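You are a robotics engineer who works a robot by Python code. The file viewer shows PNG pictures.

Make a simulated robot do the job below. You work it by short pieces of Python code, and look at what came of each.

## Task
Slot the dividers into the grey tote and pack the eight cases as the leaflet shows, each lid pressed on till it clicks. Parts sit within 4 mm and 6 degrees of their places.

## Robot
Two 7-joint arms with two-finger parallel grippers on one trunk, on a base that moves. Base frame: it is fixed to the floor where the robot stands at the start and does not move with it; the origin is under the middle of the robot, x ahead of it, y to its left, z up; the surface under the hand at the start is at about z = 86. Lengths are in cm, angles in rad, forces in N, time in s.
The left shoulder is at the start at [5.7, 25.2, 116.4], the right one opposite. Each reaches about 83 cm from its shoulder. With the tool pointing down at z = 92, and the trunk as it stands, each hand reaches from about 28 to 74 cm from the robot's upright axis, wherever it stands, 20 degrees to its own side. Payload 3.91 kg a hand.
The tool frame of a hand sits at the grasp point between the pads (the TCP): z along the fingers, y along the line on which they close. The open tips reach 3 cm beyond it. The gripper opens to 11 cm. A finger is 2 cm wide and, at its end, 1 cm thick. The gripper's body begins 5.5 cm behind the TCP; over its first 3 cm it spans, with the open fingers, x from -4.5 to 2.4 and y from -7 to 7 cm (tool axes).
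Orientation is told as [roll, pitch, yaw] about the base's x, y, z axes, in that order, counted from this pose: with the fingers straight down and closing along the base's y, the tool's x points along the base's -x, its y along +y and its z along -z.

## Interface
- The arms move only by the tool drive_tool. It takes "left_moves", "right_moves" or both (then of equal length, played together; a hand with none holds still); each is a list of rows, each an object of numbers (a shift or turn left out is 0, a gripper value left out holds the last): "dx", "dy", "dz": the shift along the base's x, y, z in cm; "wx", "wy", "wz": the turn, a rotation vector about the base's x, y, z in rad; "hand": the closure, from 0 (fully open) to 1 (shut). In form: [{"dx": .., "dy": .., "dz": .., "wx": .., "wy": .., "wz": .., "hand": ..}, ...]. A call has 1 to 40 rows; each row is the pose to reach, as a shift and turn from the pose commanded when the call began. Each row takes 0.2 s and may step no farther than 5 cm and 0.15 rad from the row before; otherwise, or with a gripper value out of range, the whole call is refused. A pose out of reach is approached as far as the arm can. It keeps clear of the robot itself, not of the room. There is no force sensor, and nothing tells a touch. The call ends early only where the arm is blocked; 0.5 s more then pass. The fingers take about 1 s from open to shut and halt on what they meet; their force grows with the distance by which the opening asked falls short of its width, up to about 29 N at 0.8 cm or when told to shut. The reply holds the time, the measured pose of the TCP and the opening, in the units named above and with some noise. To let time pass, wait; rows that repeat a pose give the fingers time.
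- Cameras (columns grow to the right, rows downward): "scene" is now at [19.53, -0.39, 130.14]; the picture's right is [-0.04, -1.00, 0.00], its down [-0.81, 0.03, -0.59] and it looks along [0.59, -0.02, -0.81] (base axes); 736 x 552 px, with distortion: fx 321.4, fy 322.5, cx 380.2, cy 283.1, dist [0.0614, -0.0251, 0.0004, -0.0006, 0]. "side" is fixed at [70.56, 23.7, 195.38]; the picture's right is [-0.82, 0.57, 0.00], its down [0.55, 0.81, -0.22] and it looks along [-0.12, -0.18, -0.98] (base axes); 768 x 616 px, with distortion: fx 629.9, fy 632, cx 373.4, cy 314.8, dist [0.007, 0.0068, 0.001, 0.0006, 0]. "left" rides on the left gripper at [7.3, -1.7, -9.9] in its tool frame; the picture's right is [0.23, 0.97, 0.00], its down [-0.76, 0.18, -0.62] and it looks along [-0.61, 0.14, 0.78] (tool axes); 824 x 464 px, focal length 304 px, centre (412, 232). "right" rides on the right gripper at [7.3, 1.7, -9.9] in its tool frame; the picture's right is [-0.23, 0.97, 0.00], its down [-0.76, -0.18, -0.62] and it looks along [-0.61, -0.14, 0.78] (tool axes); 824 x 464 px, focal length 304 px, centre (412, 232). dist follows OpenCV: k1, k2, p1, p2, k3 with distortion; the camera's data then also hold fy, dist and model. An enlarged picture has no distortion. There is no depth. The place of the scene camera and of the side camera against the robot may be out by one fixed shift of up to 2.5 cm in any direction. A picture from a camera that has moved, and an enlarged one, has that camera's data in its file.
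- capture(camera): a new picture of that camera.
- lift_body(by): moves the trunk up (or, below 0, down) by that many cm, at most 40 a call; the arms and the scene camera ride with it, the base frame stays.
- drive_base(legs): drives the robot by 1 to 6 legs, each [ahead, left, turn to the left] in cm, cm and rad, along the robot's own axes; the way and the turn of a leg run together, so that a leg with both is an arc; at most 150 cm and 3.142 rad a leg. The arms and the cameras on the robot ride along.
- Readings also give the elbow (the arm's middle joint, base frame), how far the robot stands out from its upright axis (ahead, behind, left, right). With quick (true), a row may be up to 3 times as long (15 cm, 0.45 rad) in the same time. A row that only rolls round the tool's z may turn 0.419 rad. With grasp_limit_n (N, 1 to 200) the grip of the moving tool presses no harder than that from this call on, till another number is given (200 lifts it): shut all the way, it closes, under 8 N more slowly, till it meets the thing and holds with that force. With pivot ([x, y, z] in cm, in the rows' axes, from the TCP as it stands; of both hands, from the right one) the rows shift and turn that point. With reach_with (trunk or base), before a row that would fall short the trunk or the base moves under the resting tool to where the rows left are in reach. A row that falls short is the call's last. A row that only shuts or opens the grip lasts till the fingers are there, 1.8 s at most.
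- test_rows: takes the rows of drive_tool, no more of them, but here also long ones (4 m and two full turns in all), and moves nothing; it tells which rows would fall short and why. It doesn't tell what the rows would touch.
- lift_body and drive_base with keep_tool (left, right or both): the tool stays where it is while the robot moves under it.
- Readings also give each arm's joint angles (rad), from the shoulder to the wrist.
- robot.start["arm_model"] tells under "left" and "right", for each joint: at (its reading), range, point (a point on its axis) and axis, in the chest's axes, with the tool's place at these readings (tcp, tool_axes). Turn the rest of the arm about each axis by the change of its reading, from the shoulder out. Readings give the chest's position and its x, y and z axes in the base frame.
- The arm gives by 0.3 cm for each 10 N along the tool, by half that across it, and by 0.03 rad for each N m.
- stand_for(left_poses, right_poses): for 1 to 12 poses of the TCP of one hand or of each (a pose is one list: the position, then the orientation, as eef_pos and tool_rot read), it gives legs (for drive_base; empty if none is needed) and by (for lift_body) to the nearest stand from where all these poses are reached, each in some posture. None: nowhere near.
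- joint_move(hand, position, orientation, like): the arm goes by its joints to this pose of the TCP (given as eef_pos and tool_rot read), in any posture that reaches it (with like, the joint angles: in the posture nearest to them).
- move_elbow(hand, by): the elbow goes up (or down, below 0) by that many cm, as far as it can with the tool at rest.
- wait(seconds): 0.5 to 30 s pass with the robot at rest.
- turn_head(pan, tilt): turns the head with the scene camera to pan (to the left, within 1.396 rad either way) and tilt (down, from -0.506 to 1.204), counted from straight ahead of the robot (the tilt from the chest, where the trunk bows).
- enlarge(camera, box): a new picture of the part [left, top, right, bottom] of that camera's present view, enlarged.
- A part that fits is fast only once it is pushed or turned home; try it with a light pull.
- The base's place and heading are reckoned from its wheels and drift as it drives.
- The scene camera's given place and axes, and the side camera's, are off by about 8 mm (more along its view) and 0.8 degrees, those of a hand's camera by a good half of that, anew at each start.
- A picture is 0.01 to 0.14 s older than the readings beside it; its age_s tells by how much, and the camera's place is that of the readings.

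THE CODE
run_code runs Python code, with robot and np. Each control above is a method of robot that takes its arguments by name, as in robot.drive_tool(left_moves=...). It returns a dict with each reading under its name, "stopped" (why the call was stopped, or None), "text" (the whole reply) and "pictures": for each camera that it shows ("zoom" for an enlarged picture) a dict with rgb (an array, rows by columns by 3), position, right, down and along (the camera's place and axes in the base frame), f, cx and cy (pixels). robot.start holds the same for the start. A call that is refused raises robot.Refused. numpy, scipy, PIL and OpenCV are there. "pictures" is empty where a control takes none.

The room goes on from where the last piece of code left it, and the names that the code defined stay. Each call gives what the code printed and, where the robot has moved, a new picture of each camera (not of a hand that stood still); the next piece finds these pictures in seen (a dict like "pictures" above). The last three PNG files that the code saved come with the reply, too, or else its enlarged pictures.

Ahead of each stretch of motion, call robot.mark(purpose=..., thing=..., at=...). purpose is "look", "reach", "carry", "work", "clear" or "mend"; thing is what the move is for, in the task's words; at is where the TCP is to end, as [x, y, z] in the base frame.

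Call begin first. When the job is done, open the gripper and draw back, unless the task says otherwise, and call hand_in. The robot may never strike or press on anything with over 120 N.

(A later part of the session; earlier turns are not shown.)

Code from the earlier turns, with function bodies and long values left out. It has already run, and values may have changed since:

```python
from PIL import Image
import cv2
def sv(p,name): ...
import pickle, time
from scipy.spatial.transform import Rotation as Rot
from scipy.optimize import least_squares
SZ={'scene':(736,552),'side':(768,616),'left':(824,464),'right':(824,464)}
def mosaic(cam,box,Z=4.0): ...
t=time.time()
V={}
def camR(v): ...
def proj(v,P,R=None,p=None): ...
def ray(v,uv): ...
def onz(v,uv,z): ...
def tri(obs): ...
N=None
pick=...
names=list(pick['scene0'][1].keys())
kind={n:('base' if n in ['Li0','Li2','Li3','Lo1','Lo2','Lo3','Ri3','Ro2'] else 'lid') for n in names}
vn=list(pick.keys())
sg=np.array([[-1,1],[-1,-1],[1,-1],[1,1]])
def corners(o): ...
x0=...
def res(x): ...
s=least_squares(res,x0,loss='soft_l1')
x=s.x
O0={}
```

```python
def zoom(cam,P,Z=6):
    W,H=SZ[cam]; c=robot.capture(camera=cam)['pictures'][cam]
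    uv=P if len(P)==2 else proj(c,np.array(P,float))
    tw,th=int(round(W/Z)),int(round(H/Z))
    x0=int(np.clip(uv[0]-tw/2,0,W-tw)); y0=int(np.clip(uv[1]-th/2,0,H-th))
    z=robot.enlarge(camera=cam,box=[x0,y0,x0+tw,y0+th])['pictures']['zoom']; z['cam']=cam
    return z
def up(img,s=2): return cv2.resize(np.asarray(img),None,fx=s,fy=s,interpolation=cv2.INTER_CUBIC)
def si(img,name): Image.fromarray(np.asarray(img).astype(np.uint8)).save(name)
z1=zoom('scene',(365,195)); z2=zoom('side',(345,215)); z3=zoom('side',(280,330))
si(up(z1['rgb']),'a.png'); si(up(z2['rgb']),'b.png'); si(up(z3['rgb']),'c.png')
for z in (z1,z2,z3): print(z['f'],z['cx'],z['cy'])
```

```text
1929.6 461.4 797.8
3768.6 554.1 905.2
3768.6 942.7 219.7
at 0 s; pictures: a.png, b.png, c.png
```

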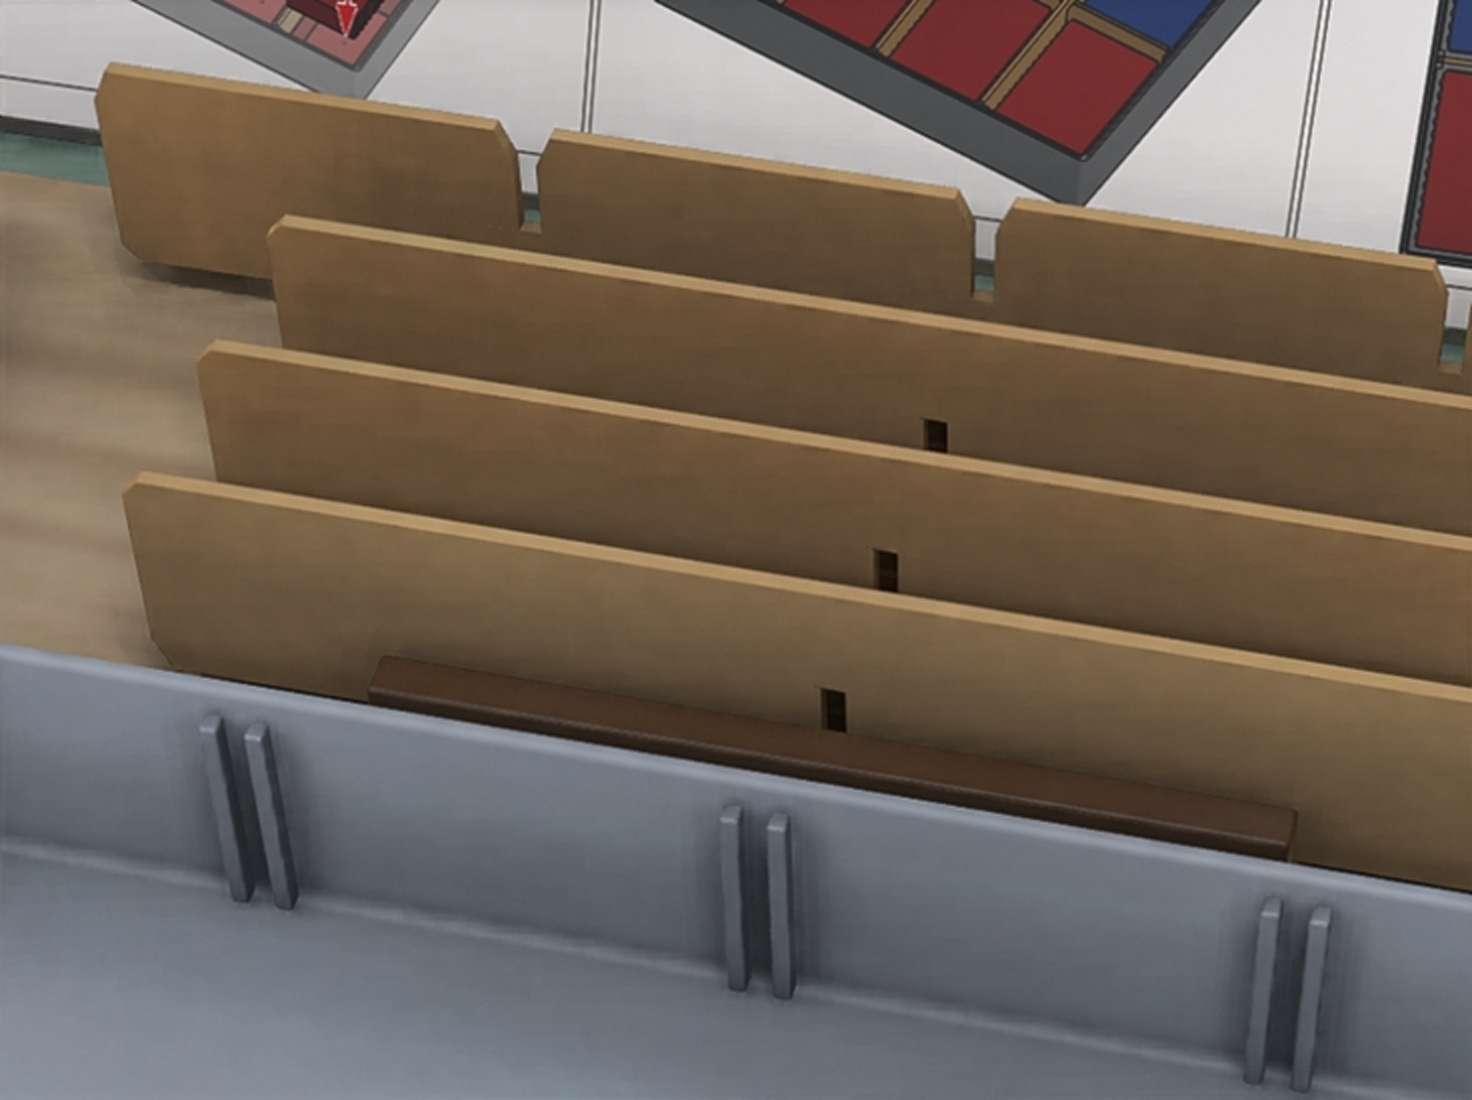

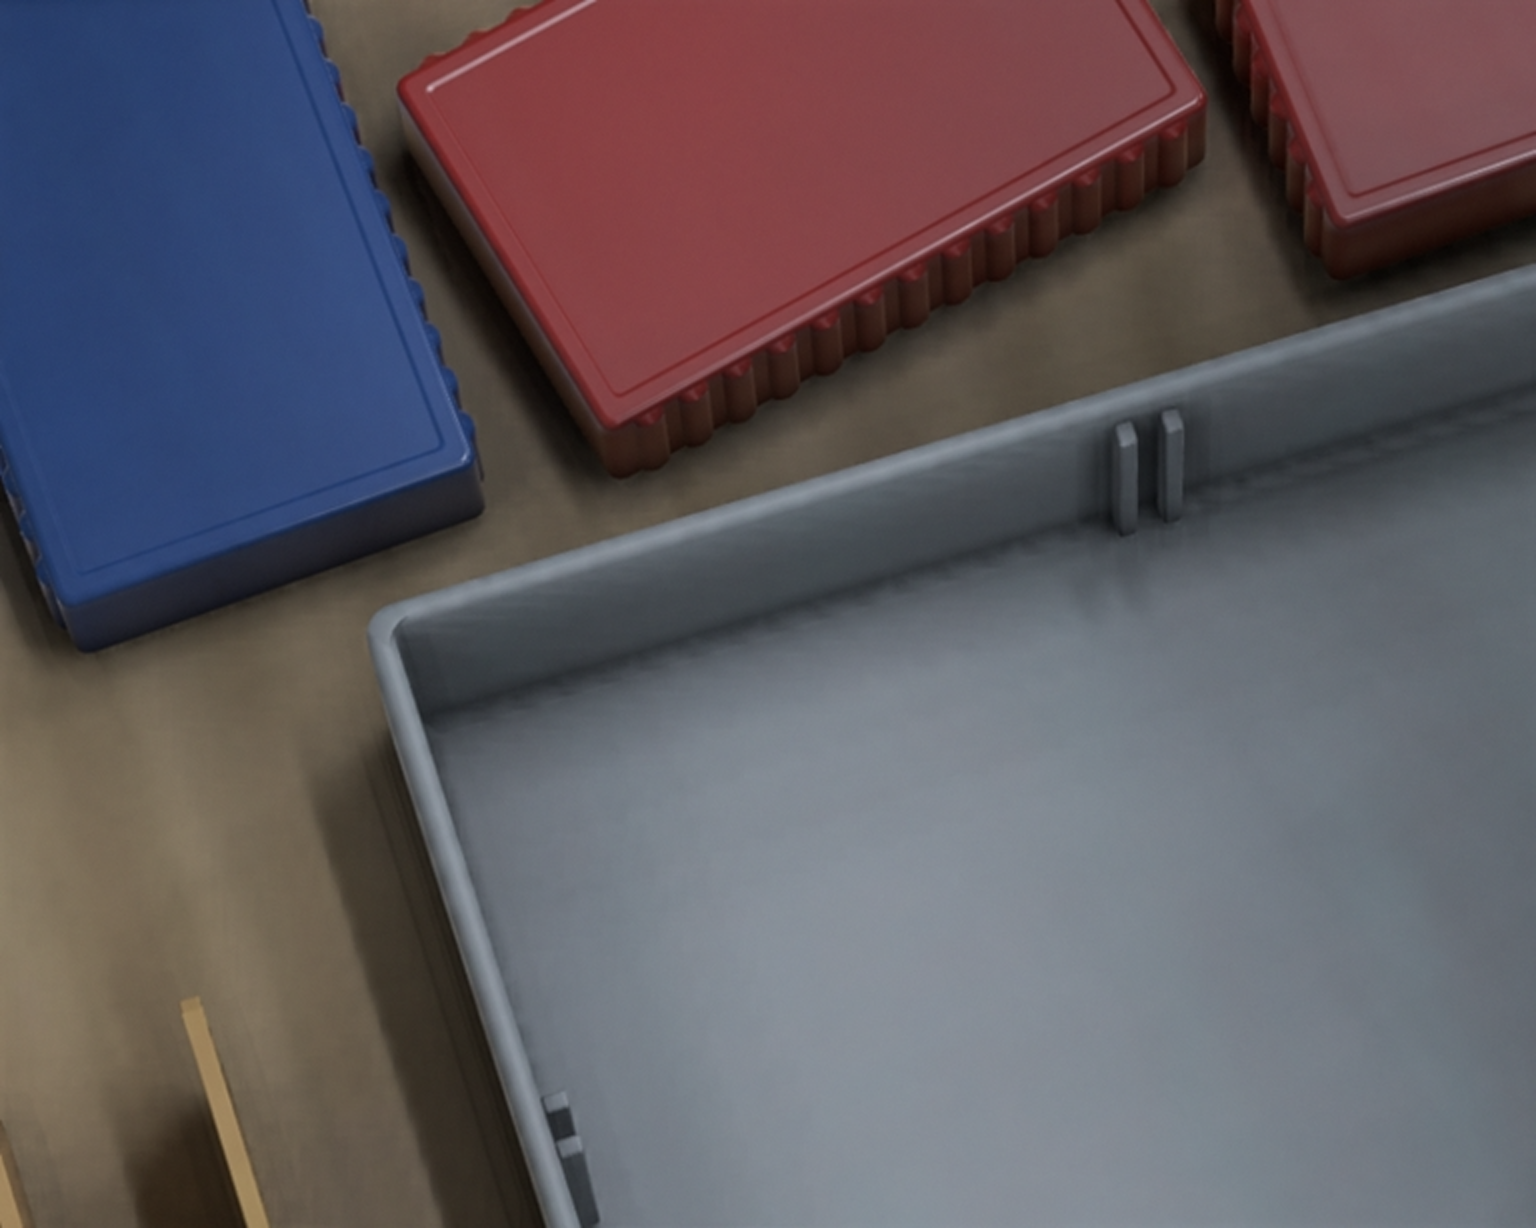

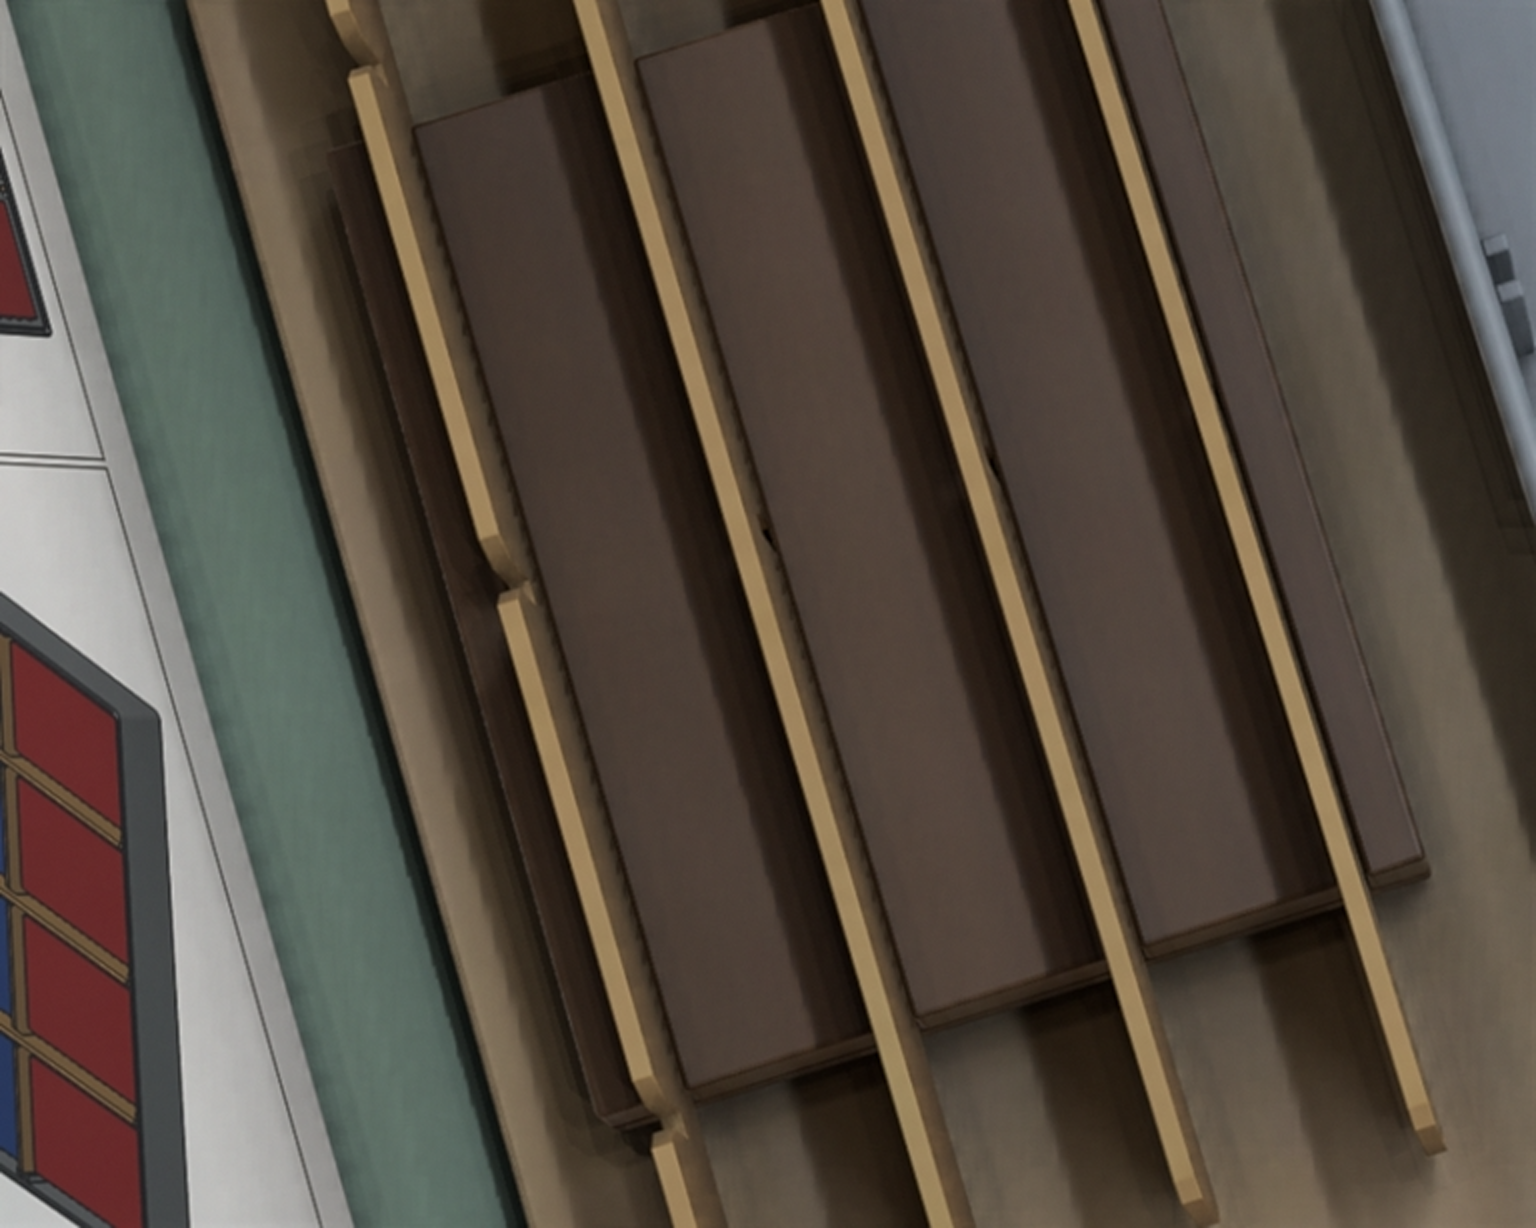

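```python
ks,kd=2838/2455,1680/1649
T0=O0['T']
def toT(P,T=T0):
    P=np.asarray(P,float); c,s=np.cos(T[2]),np.sin(T[2]); d=P[...,:2]-T[:2]
    return np.concatenate([np.stack([c*d[...,0]+s*d[...,1],-s*d[...,0]+c*d[...,1]],-1),P[...,2:]],-1)
def t2(a,b,name,extra=[]):
    P,e=tri([(V['scene0'],np.array(a)*ks),(V['side0'],np.array(b)*kd)]+extra); print(name,P,toT(P),e); return P
t2((995,521),(446,1507),'long L top'); t2((1525,599),(251,831),'long R top')
t2((1046,566),(495,1383),'s3 L'); t2((1440,625),(352,897),'s3 R')
t2((1025,603),(571,1360),'s2 L'); t2((1431,665),(425,873),'s2 R')
t2((1004,641),(646,1338),'s1 L'); t2((1422,708),(499,851),'s1 R')
t2((1568,622),(146,839),'leaf BR'); t2((926,532),(394,1722),'leaf BL')
t2((59,1020),(1589,1967),'bench NL'); t2((1342,741),(552,942),'rack NR top')
sc=dict(robot.start['pictures']['side']); sc['R']=V['side0']['R']; sc['p']=V['side0']['p']
print('feet',onz(sc,np.array([[472,263],[521,236],[532,305],[562,287]]),2))
print('bench NR',toT(onz(V['side0'],np.array([872,70])*kd,86)))
print('shelf',onz(V['scene0'],np.array([[2160,1100],[2200,1210],[2455,860]])*ks,86))
print('leaf top rays',[toT(onz(sc,np.array([[56,217],[124,512]]),z)) for z in (110,115,120)])
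for n in names: print(n,toT(O0[n][:2]),round(np.degrees(O0[n][2]-T0[2]),1))
print('robot',toT(np.array([0.3,0.12])))
Lp=[[*O0[n][:2],91,0,0,O0[n][2]+np.pi/2] for n in ['Lo3','Lo0','Li0']]
Rp=[[*O0[n][:2],91,0,0,O0[n][2]+np.pi/2] for n in ['Ro3','Ro0','Ri0']]
r=robot.stand_for(left_poses=Lp,right_poses=Rp); print(r)
```

```text
long L top [78.365  9.572 91.4  ] [26.072 15.589 91.4  ] [array([-0.8,  0.3]), array([-0.8, -0.7])]
long R top [ 69.62  -20.171  91.682] [ 26.095 -15.412  91.682] [array([-0.5,  0.2]), array([-0.3, -0.5])]
s3 L [73.89   6.362 91.418] [22.687 11.245 91.418] [array([-0.9,  0.3]), array([-0.9, -0.8])]
s3 R [ 67.545 -15.109  91.69 ] [ 22.673 -11.144  91.69 ] [array([-1.2,  0.4]), array([-0.8, -1.1])]
s2 L [70.712  7.35  91.339] [19.359 11.293 91.339] [array([-0.6,  0.2]), array([-0.6, -0.5])]
s2 R [ 64.307 -14.184  91.723] [ 19.306 -11.172  91.723] [array([-0.3,  0.1]), array([-0.2, -0.3])]
s1 L [67.586  8.315 91.279] [16.089 11.335 91.279] [array([-1.2,  0.4]), array([-1.1, -0.9])]
s1 R [ 61.067 -13.234  91.712] [ 15.93  -11.178  91.712] [array([-0.7,  0.2]), array([-0.4, -0.6])]
leaf BR [ 73.816 -24.677  86.763] [ 31.394 -18.548  86.763] [array([-1.3,  0.4]), array([-0.7, -1.3])]
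leaf BL [85.504 15.429 86.091] [31.263 23.226 86.091] [array([ 1. , -0.3]), array([1.1, 0.9])]
bench NL [49.143 52.284 85.31 ] [-14.037  48.294  85.31 ] [array([-0.6,  0.2]), array([-0.5, -0.1])]
rack NR top [61.226 -9.264 89.4  ] [14.96  -7.325 89.4  ] [array([-3.5,  1.1]), array([-2.4, -3. ])]
feet [[ 9.706 -8.971  2.   ]
 [-8.827 -7.432  2.   ]
 [ 2.206 12.883  2.   ]
 [-9.268 13.556  2.   ]]
bench NR [-13.294 -47.028  86.   ]
shelf [[ 40.489 -44.603  86.   ]
 [ 35.262 -43.563  86.   ]
 [ 53.783 -67.578  86.   ]]
leaf top rays [array([[ 47.407, -19.55 , 110.   ],
       [ 47.111,  23.311, 110.   ]]), array([[ 45.46 , -16.854, 115.   ],
       [ 45.182,  23.501, 115.   ]]), array([[ 43.514, -14.158, 120.   ],
       [ 43.253,  23.691, 120.   ]])]
Li0 [-7.229 24.235] 6.9
Li1 [ 2.814 24.251] -6.0
Li2 [12.843 24.188] 2.0
Li3 [22.899 24.216] 4.0
Lo0 [-7.272 37.713] -6.3
Lo1 [ 2.808 37.664] -3.0
Lo2 [12.85  37.651] 3.6
Lo3 [22.91  37.631] 2.0
Ri0 [ -7.003 -24.168] 2.9
Ri1 [  3.006 -23.241] 12.5
Ri2 [ 12.986 -24.108] 2.9
Ri3 [ 22.999 -24.123] -1.4
Ro0 [ -7.025 -37.541] 5.9
Ro1 [  3.007 -37.498] -4.6
Ro2 [ 12.992 -37.487] -4.7
Ro3 [ 22.575 -37.818] -17.4
T [0. 0.] 0.0
Bd [ 7.9   -0.094] -0.1
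robot [-46.134 -15.554]
{'stopped': None, 'text': 'legs: [[7.5, 7.5, 0.0], [0.0, 0.0, -0.262]]\nby: -10.0', 'legs': [[7.5, 7.5, 0.0], [0.0, 0.0, -0.262]], 'by': -10.0, 'pictures': {}}
at 0 s; pictures: scene, side
```

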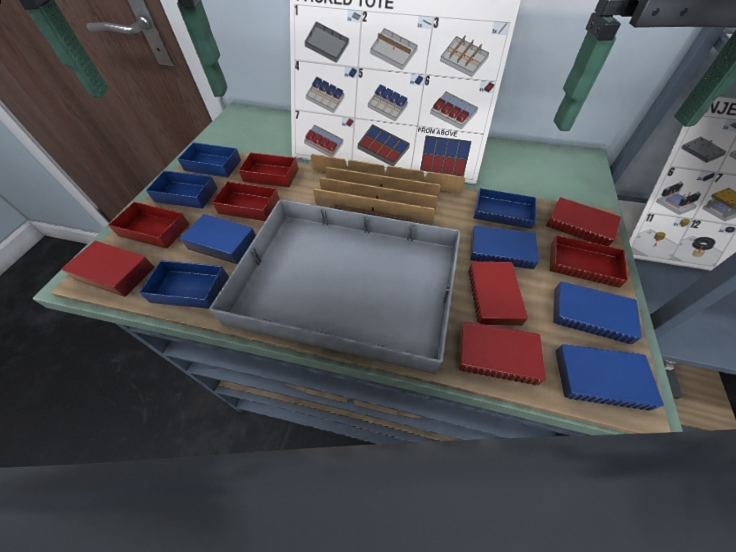

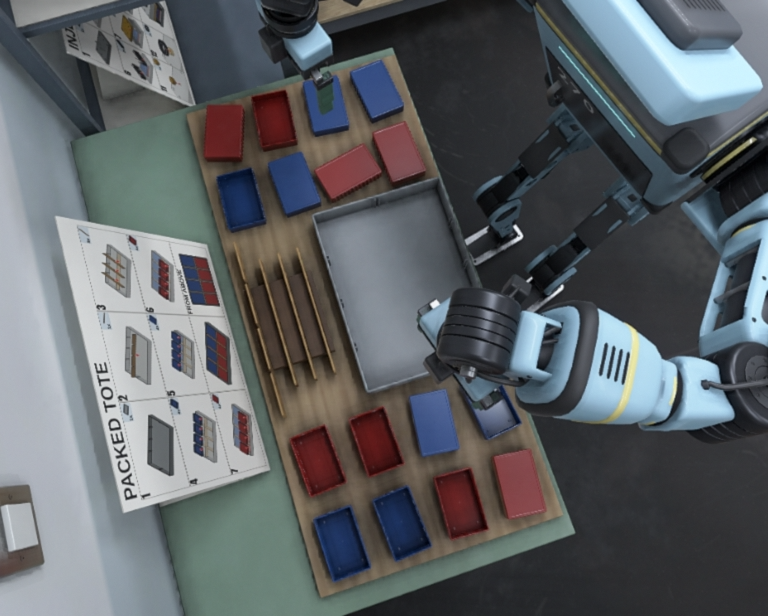

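```python
z1=zoom('scene',(580,90),5); si(up(z1['rgb'],1.5),'a.png')
z2=zoom('scene',(75,60),5); si(up(z2['rgb'],1.5),'b.png')
mR=mosaic('right',[180,130,720,400],4); V['rightF']=mR; si(mR['rgb'],'c.png'); print(mR['rgb'].shape,mR['f'],mR['cx'],mR['cy'])
```

```text
(1080, 2160, 3) 1217.1 928.0 407.99999999999994
at 0 s; pictures: a.png, b.png
```

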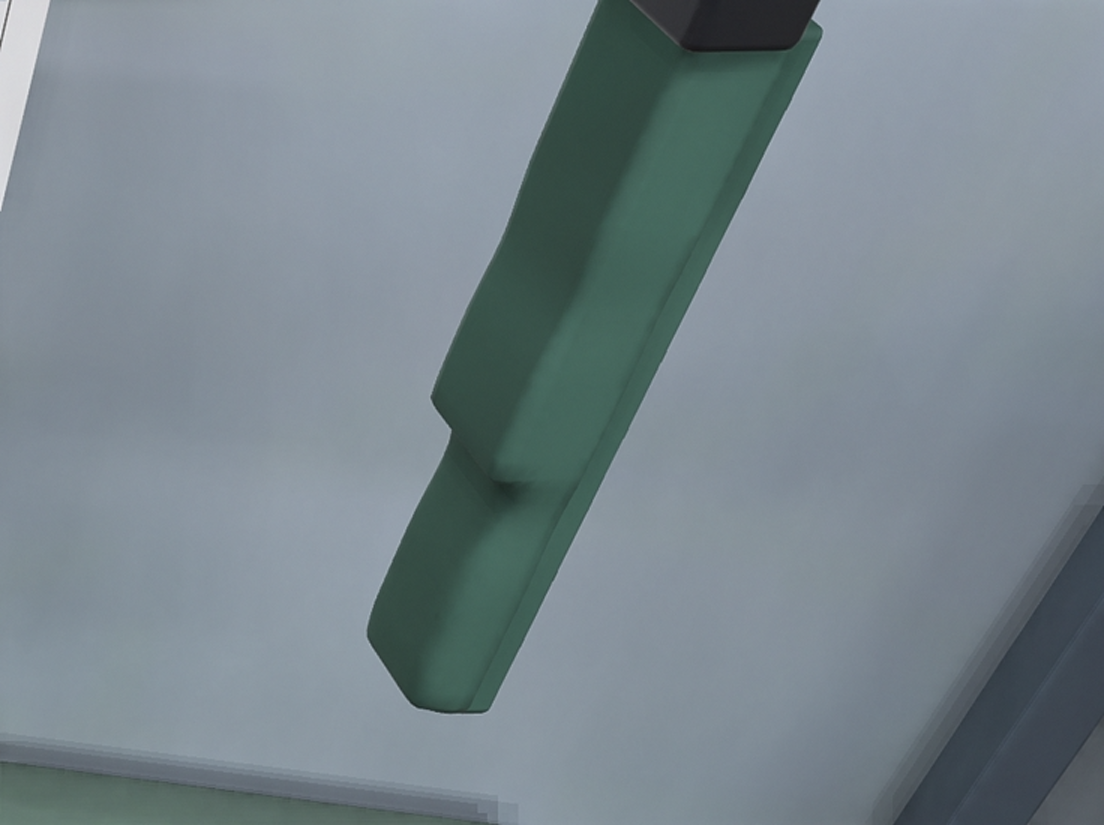

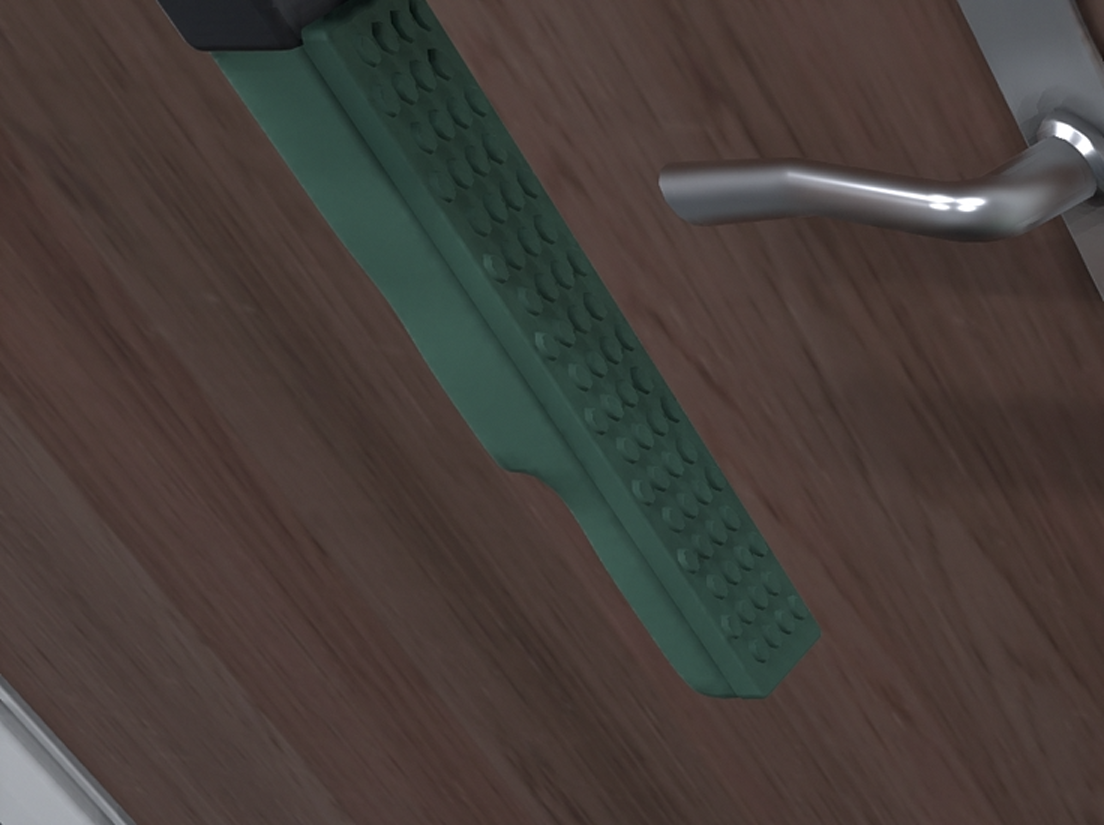

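View /workdir/runs/start0/c.png

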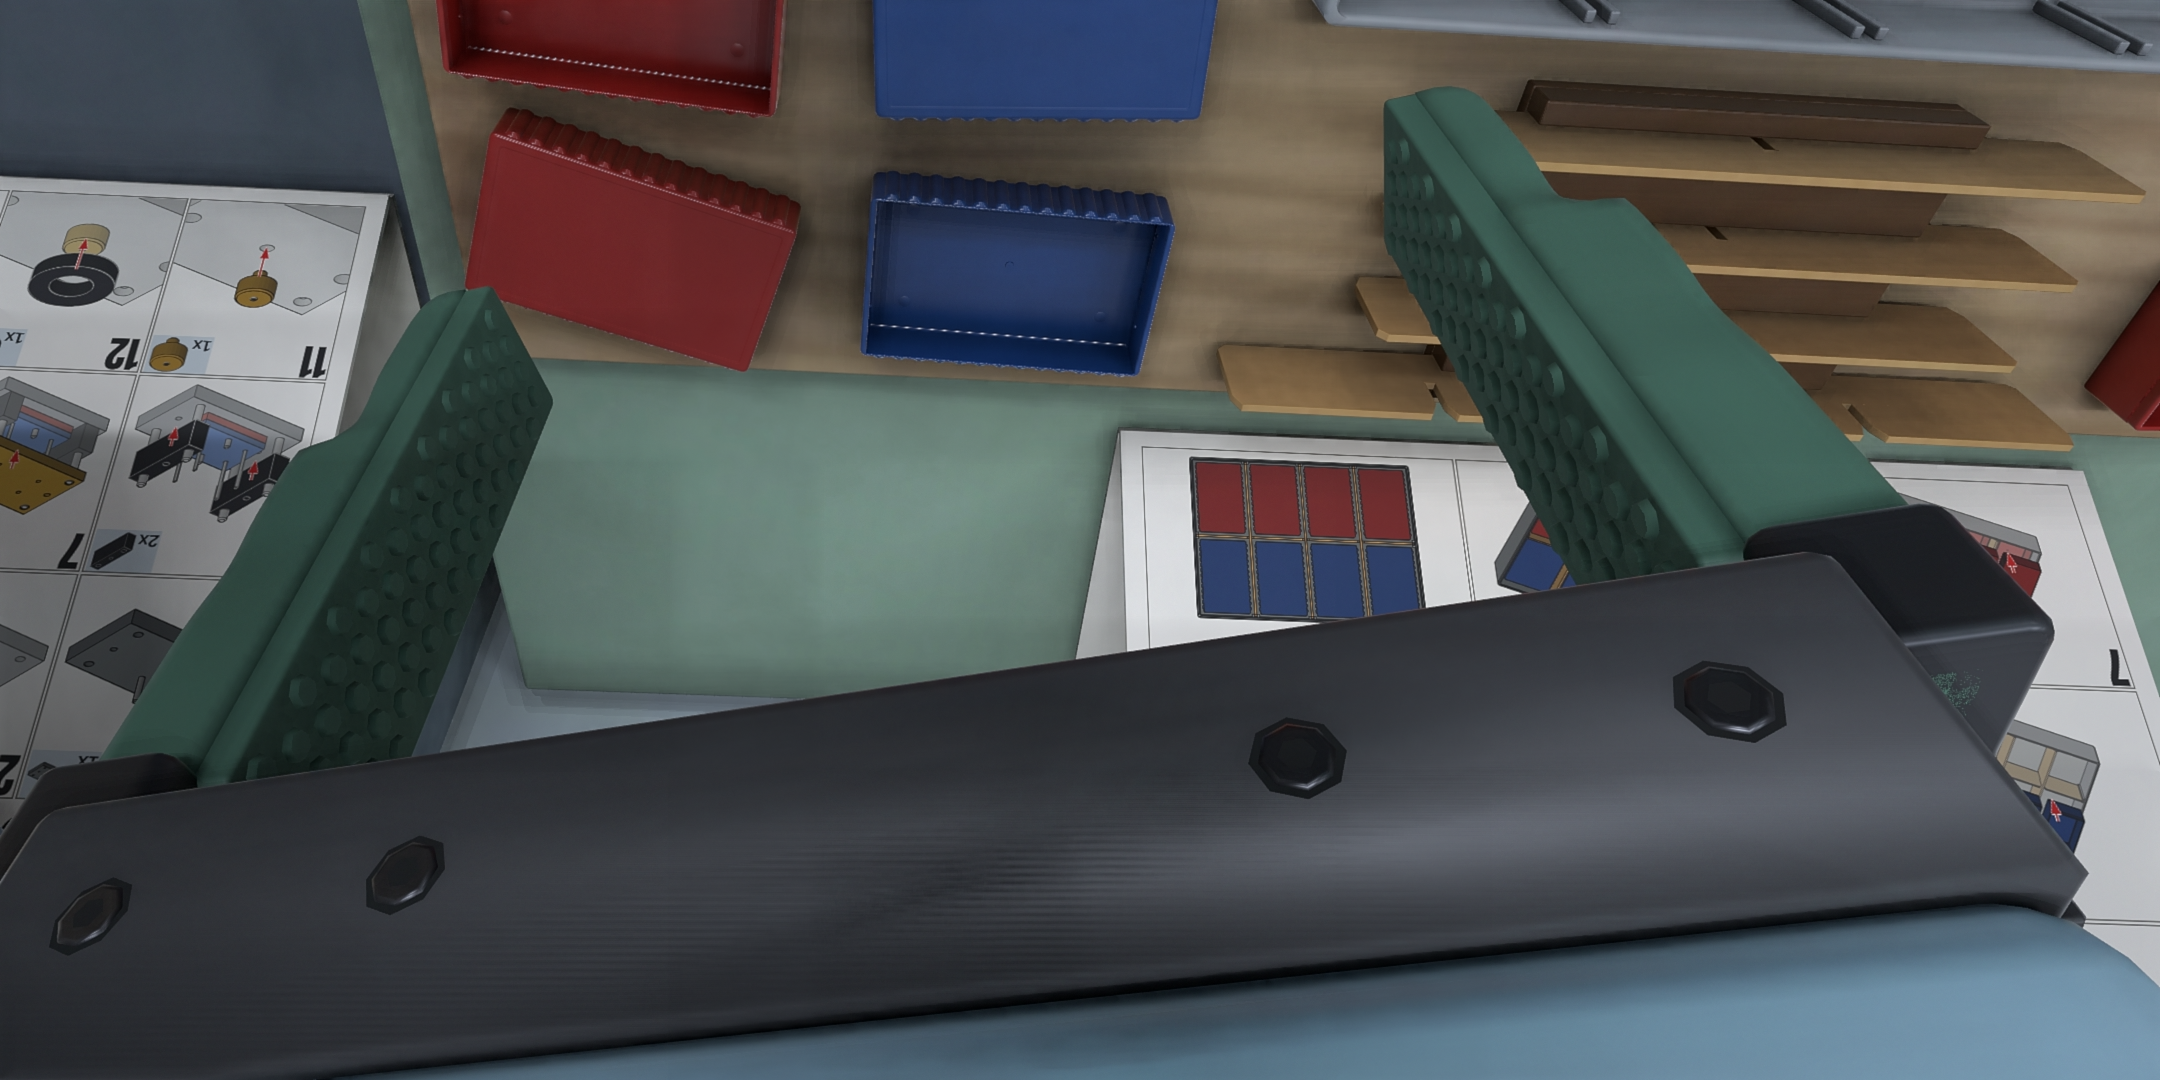

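```python
src=r'''
import numpy as np, cv2
from scipy.spatial.transform import Rotation as Rot
from scipy import ndimage as ndi
X,Y,Z=np.eye(3)
def rv(w): return cv2.Rodrigues(np.asarray(w,float))[0]
def Rz(a): return rv([0,0,a])
def poseR(o): return Rz(o[5])@rv([0,o[4],0])@rv([o[3],0,0])
def camR(v):
    R=np.array([v['right'],v['down'],v['along']],float).T
    U,_,Vt=np.linalg.svd(R); return U@Vt
# edge row: p0(3) p1(3) n1(3) n2(3) r mode(0 silhouette only,1 also crease) weight
def E(p0,p1,n1,n2,r=0,mode=0,w=1): return np.r_[p0,p1,n1,n2,r,mode,w]
def boxedges(lo,hi,r=0,mode=0,m=0.3,w=1,axes=(0,1,2)):
    out=[]; I=np.eye(3)
    for a in axes:
        b,c=(a+1)%3,(a+2)%3
        mm=min(m,(hi[a]-lo[a])*0.2)
        for sb in (-1,1):
            for sc in (-1,1):
                p=np.zeros(3); p[b]=hi[b] if sb>0 else lo[b]; p[c]=hi[c] if sc>0 else lo[c]
                p0=p.copy(); p1=p.copy(); p0[a]=lo[a]+mm; p1[a]=hi[a]-mm
                out.append(E(p0,p1,sb*I[b],sc*I[c],r,mode,w))
    return out
def openbox(W,L,H,t,r,rr,ribs=0):
    e=boxedges([-W/2,-L/2,0],[W/2,L/2,H],r,0,0.5)
    for k in e:
        if k[2]>H-1e-6 and k[5]>H-1e-6: k[12]=rr
        if ribs and abs(k[1]-k[4])>1:
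            k[0]+=np.sign(k[0])*ribs; k[3]=k[0]; k[14]=0.3
    for s in (-1,1):
        e.append(E([s*(W/2-t),-L/2+.6,H],[s*(W/2-t),L/2-.6,H],-s*X,Z,rr,0,0.6))
        e.append(E([-W/2+.6,s*(L/2-t),H],[W/2-.6,s*(L/2-t),H],-s*Y,Z,rr,0,0.6))
    return e
def openboxes(W,L,H,t,fl):
    return [([-W/2,-L/2,0],[W/2,L/2,fl]),([-W/2,-L/2,0],[-W/2+t,L/2,H]),([W/2-t,-L/2,0],[W/2,L/2,H]),([-W/2,-L/2,0],[W/2,-L/2+t,H]),([-W/2,L/2-t,0],[W/2,L/2,H])]
def ribboxes(d):
    W,L,H,t,r,pitch,slot,rw,rd,rh=d[:10]; b=[]
    for s in (-1,1):
        for c in (-pitch,0,pitch):
            for q in (-1,1):
                xs=sorted([s*(W/2-t),s*(W/2-t-rd)]); ys=sorted([c+q*slot/2,c+q*(slot/2+rw)]); b.append(([xs[0],ys[0],0.3],[xs[1],ys[1],rh]))
        for q in (-1,1):
            ys=sorted([s*(L/2-t),s*(L/2-t-rd)]); xs=sorted([q*slot/2,q*(slot/2+rw)]); b.append(([xs[0],ys[0],0.3],[xs[1],ys[1],rh]))
    return b
def model(kind,d):
    if kind=='base': return np.array(openbox(*d[:6])),openboxes(*d[:4],0.15)
    if kind=='lid': return np.array(openbox(*d[:7])),openboxes(d[0]+0.1,*d[1:4],0.15)
    if kind=='tote':
        return np.array(openbox(*d[:5],d[4])),openboxes(*d[:4],0.3)+ribboxes(d)
    if kind=='board':
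        W,L=d; return np.array([E([s*W/2,-L/2+1,0],[s*W/2,L/2-1,0],s*X,Z,0,0,.5) for s in (-1,1)]+[E([-W/2+1,s*L/2,0],[W/2-1,s*L/2,0],s*Y,Z,0,0,.5) for s in (-1,1)]),[([-W/2,-L/2,-.5],[W/2,L/2,0])]
    if kind in('long','short'):
        t,L,H,pitch,nw=d[:5]; e=[]
        segs=[(-L/2+.7,L/2-.7)] if kind=='short' else [(-L/2+.7,-pitch-.8),(-pitch+.8,-.8),(.8,pitch-.8),(pitch+.8,L/2-.7)]
        for s in (-1,1):
            for a,b in segs: e.append(E([s*t/2,a,H],[s*t/2,b,H],s*X,Z,0,1))
            for a,b in ([(-L/2+.7,L/2-.7)] if kind=='long' else [(-L/2+.7,-.8),(.8,L/2-.7)]): e.append(E([s*t/2,a,0],[s*t/2,b,0],s*X,-Z,0,0,.3))
            for q in (-1,1):
                e.append(E([s*t/2,q*L/2,.8],[s*t/2,q*L/2,H-.7],s*X,q*Y))
                if kind=='long':
                    for c in (-pitch,0,pitch): e.append(E([s*t/2,c+q*nw/2,H/2+.3],[s*t/2,c+q*nw/2,H-.8],s*X,-q*Y))
                else: e.append(E([s*t/2,q*nw/2,.8],[s*t/2,q*nw/2,H/2-.2],s*X,-q*Y))
        if kind=='long':
            c=[-L/2,-pitch-nw/2,-pitch+nw/2,-nw/2,nw/2,pitch-nw/2,pitch+nw/2,L/2]
            b=[([-t/2,-L/2,0],[t/2,L/2,H/2])]+[([-t/2,c[2*i],0],[t/2,c[2*i+1],H]) for i in range(4)]
        else: b=[([-t/2,-L/2,H/2],[t/2,L/2,H]),([-t/2,-L/2,0],[t/2,-nw/2,H]),([-t/2,nw/2,0],[t/2,L/2,H])]
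        return np.array(e),b
    if kind=='finger':  # d: halfwidth, tip z, thickness, r, y offset, gap
        hw,zt,th,r,yo,g=d; e=[]; b=[]
        for s in (-1,1):
            yi=s*(g/2+yo)
            e.append(E([-hw+.25,yi,zt],[hw-.25,yi,zt],-s*Y,Z,r))
            for q in (-1,1):
                e.append(E([q*hw,yi,-4.5],[q*hw,yi,zt-.25],-s*Y,q*X,r))
                e.append(E([q*hw,yi+s*.06,zt],[q*hw,yi+s*.24,zt],q*X,Z,r))
                e.append(E([q*hw,yi+s*th,1.0],[q*hw,yi+s*th,zt-.6],s*Y,q*X,0.2,0,0.3))
            for (z0,z1,tt) in ((0.3,zt,th),(-5.5,0.3,1.5)):
                ys=sorted([yi,yi+s*tt]); b.append(([-hw,ys[0],z0],[hw,ys[1],z1]))
            ys=sorted([yi,yi+s*2.2]); b.append(([-1.3,ys[0],-8],[1.3,ys[1],-4.8]))
        b.append(([-4.5,-7,-8.5],[2.5,7,-5.3])); b.append(([-4.5,-6.5,-20],[4,6.5,-8.5]))
        return np.array(e),b
    if kind=='rack':
        W,L,H=d; return np.zeros((0,15)),[([-W/2,-L/2,0],[W/2,L/2,H])]
def silpts(ed,t,cam_o):
    p=ed[:,0:3]+(ed[:,3:6]-ed[:,0:3])*t[:,None]; n1,n2,r=ed[:,6:9],ed[:,9:12],ed[:,12:13]
    e=ed[:,3:6]-ed[:,0:3]; e=e/np.linalg.norm(e,axis=1,keepdims=True)
    a=p-r*(n1+n2); d=a-cam_o; m=np.cross(e,d); m/=np.linalg.norm(m,axis=1,keepdims=True)
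    m*=np.sign(np.sum(m*(n1+n2),1))[:,None]
    return a+r*m,e,m,d
def hits(o,pts,lo,hi):
    d=pts-o
    with np.errstate(divide='ignore',invalid='ignore'):
        t0=(np.array(lo)-o)/d; t1=(np.array(hi)-o)/d
    tn=np.minimum(t0,t1).max(1); tf=np.maximum(t0,t1).min(1)
    return (tn<tf)&(tn>0)&(tn<1)
def caphit(o,pts,a,b,r):
    out=np.zeros(len(pts),bool); d=pts-o; L=np.linalg.norm(d,axis=1); d=d/L[:,None]
    for s in np.linspace(0,1,9):
        c=a+(b-a)*s-o; t=d@c; out|=(c@c-t*t<r*r)&(t>0)&(t<L)
    return out
class World:
    def __init__(s): s.P={}; s.pr={}; s.obj={}; s.views={}; s.meas={}; s.extra=[]
    def par(s,n,v,sig,mean=None):
        v=np.array(v,float); s.P[n]=v; s.pr[n]=(v.copy() if mean is None else np.array(mean,float),np.broadcast_to(np.array(sig,float),v.shape).copy())
    def vpose(s,v,P=None):
        P=P or s.P; R0=v['R0']; m=P['m_'+v['cam']]; e=P['v_'+v['id']]
        R=R0@rv(m[3:]); p=v['position']+R0@m[:3]
        if v['cam']!='side':
            st=P['s_%d'%v['stand']]; Rs=Rz(st[2]); R=Rs@R; p=Rs@p+[st[0],st[1],0]
        return rv(e[3:])@R,p+e[:3]
    def opose(s,n,v,P=None):
        P=P or s.P; ob=s.obj[n]; o=P['o_'+n]; R=poseR(o); p=o[:3]
        if ob.get('hand'):
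            Rt,pt=v['tools'][ob['hand']]; st=P['s_%d'%v['stand']]; Rs=Rz(st[2]); Rt=Rs@Rt; pt=Rs@pt+[st[0],st[1],0]
            if v['cam']==ob['hand']:
                e=P['v_'+v['id']]; pc=Rs@v['position']+[st[0],st[1],0]; Re=rv(e[3:]); Rt=Re@Rt; pt=pc+e[:3]+Re@(pt-pc)
            p=pt+Rt@p; R=Rt@R
        return R,p
    def omodel(s,n,v,P=None):
        P=P or s.P; ob=s.obj[n]; d=P['d_'+ob['kind']]
        if ob['kind']=='finger': d=np.r_[d,v['gap'][ob['hand']]]
        key=(ob['kind'],d.tobytes()); c=s.__dict__.setdefault('cache',{})
        if key not in c:
            if len(c)>500: c.clear()
            c[key]=model(ob['kind'],d)
        return c[key]
    def project(s,v,pts,P=None):
        R,p=s.vpose(v,P); q=(np.asarray(pts,float)-p)@R
        return np.stack([v['cx']+v['f']*q[...,0]/q[...,2],v['cy']+v['f']*q[...,1]/q[...,2]],-1)
    def samples(s,v,n,step=0.35):
        R,p=s.vpose(v); Ro,po=s.opose(n,v); ed,_=s.omodel(n,v); co=(p-po)@Ro
        if len(ed)==0: return None
        idx=[];ts=[]
        st=step*{'board':4,'tote':2,'finger':0.4}.get(s.obj[n]['kind'],1)
        for i,e in enumerate(ed):
            k=max(2,int(np.linalg.norm(e[3:6]-e[:3])/st)); idx+=[i]*k; ts+=list((np.arange(k)+.5)/k)
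        idx=np.array(idx); ts=np.array(ts); e=ed[idx]; pt,ev,m,d=silpts(e,ts,co); d=d/np.linalg.norm(d,axis=1,keepdims=True)
        a,b=np.sum(e[:,6:9]*d,1),np.sum(e[:,9:12]*d,1)
        ok=(a*b<0)|((e[:,13]==1)&(a<-0.12)&(b<-0.12))
        w=pt@Ro.T+po; ok&=((w-p)@R)[:,2]>2
        uv=s.project(v,w); H,W=v['rgb'].shape[:2]; ok&=(uv[:,0]>14)&(uv[:,0]<W-14)&(uv[:,1]>14)&(uv[:,1]<H-14)
        if not ok.any(): return None
        idx,ts,w,ev,m,uv,e=idx[ok],ts[ok],w[ok],ev[ok]@Ro.T,m[ok]@Ro.T,uv[ok],e[ok]
        dist=np.linalg.norm(w-p,axis=1); dd=(w-p)/dist[:,None]; vis=np.ones(len(w),bool)
        for n2 in v['objs']:
            R2,p2=s.opose(n2,v); o=(p-p2)@R2
            tests=[w-dd*0.25+m*0.03] if n2==n else [w-dd*0.3+m*0.15,w-dd*0.3-m*0.15]
            for tp in tests:
                q=(tp-p2)@R2
                for lo,hi in s.omodel(n2,v)[1]: vis&=~hits(o,q,lo,hi)
        if v['cam'] in('side','scene'):
            for a,b,r in v['caps']: vis&=~caphit(p,w,a,b,r)
        if not vis.any(): return None
        tn=s.project(v,w+ev*0.05)-uv; tn/=np.linalg.norm(tn,axis=1,keepdims=True); nn=np.c_[-tn[:,1],tn[:,0]]
        nn*=np.sign(np.sum(nn*(s.project(v,w+m*0.05)-uv),1))[:,None]
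        return dict(idx=idx[vis],t=ts[vis],uv=uv[vis],tn=tn[vis],nn=nn[vis],w=e[vis,14],ppc=v['f']/((w-p)@R)[vis,2])
    def measure(s,vid,names=None,rng=0.3,thr=3.0):
        v=s.views[vid]; img=v['rgb']
        for n in (names or v['objs']):
            s.meas.pop((vid,n),None)
            if n not in v['objs']: continue
            m=s.samples(v,n)
            if m is None: continue
            rp=np.maximum(rng*m['ppc'],2.5); K=int(rp.max())+4; ks=np.arange(-K,K+.01,0.5); al=np.linspace(-1,1,7)
            hl=np.clip(m['ppc']*(0.05 if s.obj[n]['kind']=='finger' else 0.15),2,12)
            hl=np.where(m['w']<0.35,m['ppc']*0.33,hl) if s.obj[n]['kind']=='lid' else hl
            pts=m['uv'][:,None,None,:]+m['nn'][:,None,None,:]*ks[None,:,None,None]+m['tn'][:,None,None,:]*(hl[:,None,None,None]*al[None,None,:,None])-0.5
            mp=pts.reshape(len(pts),-1,2).astype(np.float32)
            pr=cv2.remap(img,mp[...,0],mp[...,1],cv2.INTER_LINEAR,borderMode=cv2.BORDER_REPLICATE).astype(np.float32).reshape(len(pts),len(ks),len(al),3).mean(2)
            g=np.linalg.norm(ndi.gaussian_filter1d(pr,2.0,axis=1,order=1),axis=2)*2
            pk=np.zeros_like(g,bool); pk[:,1:-1]=(g[:,1:-1]>=g[:,:-2])&(g[:,1:-1]>g[:,2:])
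            sc=g*pk*np.exp(-0.5*(ks[None]/rp[:,None])**2*1.5)*(np.abs(ks)[None]<=rp[:,None])
            j=np.clip(sc.argmax(1),1,len(ks)-2); i=np.arange(len(j)); a,b,c=g[i,j-1],g[i,j],g[i,j+1]
            off=ks[j]+0.5*0.5*(a-c)/np.minimum(a-2*b+c,-1e-6); ok=(sc[i,j]>0)&(b>thr)
            if ok.sum()<3: continue
            m['q']=m['uv']+m['nn']*off[:,None]; m['sig']=np.sqrt(0.7**2+(0.02*m['ppc']*(0.5 if s.obj[n]['kind']=='finger' else 1))**2)/m['w']
            s.meas[(vid,n)]={k:x[ok] for k,x in m.items()}
    def resid(s,key,P=None):
        vid,n=key; v=s.views[vid]; m=s.meas[key]; R,p=s.vpose(v,P); Ro,po=s.opose(n,v,P); ed,_=s.omodel(n,v,P)
        pt=silpts(ed[m['idx']],m['t'],(p-po)@Ro)[0]; q=(pt@Ro.T+po-p)@R
        uv=np.stack([v['cx']+v['f']*q[:,0]/q[:,2],v['cy']+v['f']*q[:,1]/q[:,2]],-1)
        return np.sum((uv-m['q'])*m['nn'],1)/m['sig']
    def solve(s,free,keys=None,it=4,c=1.5,dw=0.3):
        free=[n for n in free if n in s.P]; off={}; N=0
        for n in free:
            k=np.where(s.pr[n][1]>0)[0]; off[n]=(k,np.arange(N,N+len(k))); N+=len(k)
        blocks=[]
        for key in (keys if keys is not None else s.meas):
            v=s.views[key[0]]; ps=['m_'+v['cam'],'v_'+v['id'],'s_%d'%v['stand'],'o_'+key[1],'d_'+s.obj[key[1]]['kind']]
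            blocks.append(([p for p in ps if p in off],(lambda P,key=key:s.resid(key,P)),True))
        for ps,f in s.extra: blocks.append(([p for p in ps if p in off],f,False))
        for _ in range(it):
            H=np.zeros((N,N)); g=np.zeros(N)
            for n in free:
                k,ix=off[n]; mu,sg=s.pr[n]; H[ix,ix]+=1/sg[k]**2; g[ix]+=(s.P[n][k]-mu[k])/sg[k]**2
            for ps,f,rob in blocks:
                if not ps: continue
                r=np.atleast_1d(f(s.P)); J=[];ii=[]
                for n in ps:
                    for k,ix in zip(*off[n]):
                        P=dict(s.P); P[n]=P[n].copy(); P[n][k]+=1e-5; J.append((np.atleast_1d(f(P))-r)/1e-5); ii.append(ix)
                if not J: continue
                J=np.array(J).T; w=dw/(1+(r/c)**2) if rob else np.ones(len(r))
                H[np.ix_(ii,ii)]+=J.T@(J*w[:,None]); g[ii]+=J.T@(w*r)
            dx=-np.linalg.solve(H,g)
            for n in free: k,ix=off[n]; s.P[n]=s.P[n].copy(); s.P[n][k]+=dx[ix]
        sd=np.sqrt(np.diag(np.linalg.inv(H))); s.sd={}
        for n in free: z=np.zeros(len(s.P[n])); z[off[n][0]]=sd[off[n][1]]; s.sd[n]=z
    def draw(s,vid,names=None,scale=1,box=None,meas=True):
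        v=s.views[vid]; img=v['rgb']; x0,y0=0,0
        if box is not None: x0,y0=int(max(box[0],0)),int(max(box[1],0)); img=img[y0:int(box[3]),x0:int(box[2])]
        img=cv2.resize(img,None,fx=scale,fy=scale,interpolation=cv2.INTER_AREA if scale<1 else cv2.INTER_CUBIC).copy()
        def dot(u,c): cv2.circle(img,(int(((u[0]-x0)*scale-.5)*16),int(((u[1]-y0)*scale-.5)*16)),20,c,-1,cv2.LINE_AA,4)
        for n in (names or v['objs']):
            m=s.samples(v,n)
            if meas and (vid,n) in s.meas:
                r=s.resid((vid,n))
                for u,rr in zip(s.meas[(vid,n)]['q'],r):
                    if abs(rr)>2: dot(u,(255,0,255))
            if m is not None:
                for u in m['uv']: dot(u,(255,255,0))
        return img
'''
open('vis.py','w').write(src)
import importlib,sys
sys.path.insert(0,'.')
exec(src)
S0=robot.start
Rt0=np.diag([-1.,1,-1])
def toolR(rpy): return Rot.from_euler('xyz',rpy).as_matrix()@Rt0
MOUNT={}
for h in ('left','right'):
    c=S0['pictures'][h]; Rt=toolR(S0[h+'_tool_rot']); print(h,Rt.T@(c['position']-np.array(S0[h+'_eef_pos']))); print(Rt.T@camR(c))
    am=S0['arm_model'][h]; A=np.array(S0['chest axes']).T; tc=A@np.array(am['tcp'])+S0['chest position']; print(tc, Rt.T@(c['position']-tc))
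import re
print(S0['text'])
```

```text
left [ 7.26 -1.68 -9.85]
[[ 0.226 -0.761 -0.608]
 [ 0.974  0.177  0.141]
 [-0.    -0.624  0.782]]
[ 54.824  19.71  117.07 ] [ 7.284 -1.71  -9.8  ]
right [ 7.42   1.8   -9.978]
[[-0.226 -0.761 -0.608]
 [ 0.974 -0.176 -0.142]
 [ 0.001 -0.625  0.781]]
[ 48.115 -26.63  116.344] [ 7.495  1.89  -9.834]
time_s: 0.0
left_eef_pos: [54.8, 19.68, 117.02]
left_tool_rot: [0.0, 0.0, 0.0]
left_finger_gap: 10.99
left_joint angles: [2.339, 0.557, -1.515, 1.382, 1.824, -1.857, 0.869]
left_elbow: [33.73, 40.08, 126.77]
right_eef_pos: [48.04, -26.54, 116.2]
right_tool_rot: [0.001, 0.0, 0.0]
right_finger_gap: 11.0
right_joint angles: [-0.204, 2.45, 0.812, 1.716, 2.238, -1.452, 0.709]
right_elbow: [23.2, -44.61, 137.31]
trunk travel left (down, up): [-42.5, 8.9]
robot x, y, heading: [0.3, 0.12, -0.0]
stands out: [60.0, 28.0, 47.2, 52.9]
chest position: [3.91, -0.07, 117.2]
chest axes: [[0.913, 0.0, -0.4079], [0.0, 1.0, 0.0], [0.4079, 0.0, 0.913]]
head pan, tilt: [-0.042, 0.941]
at 0 s; pictures: none, as the robot has not moved
```

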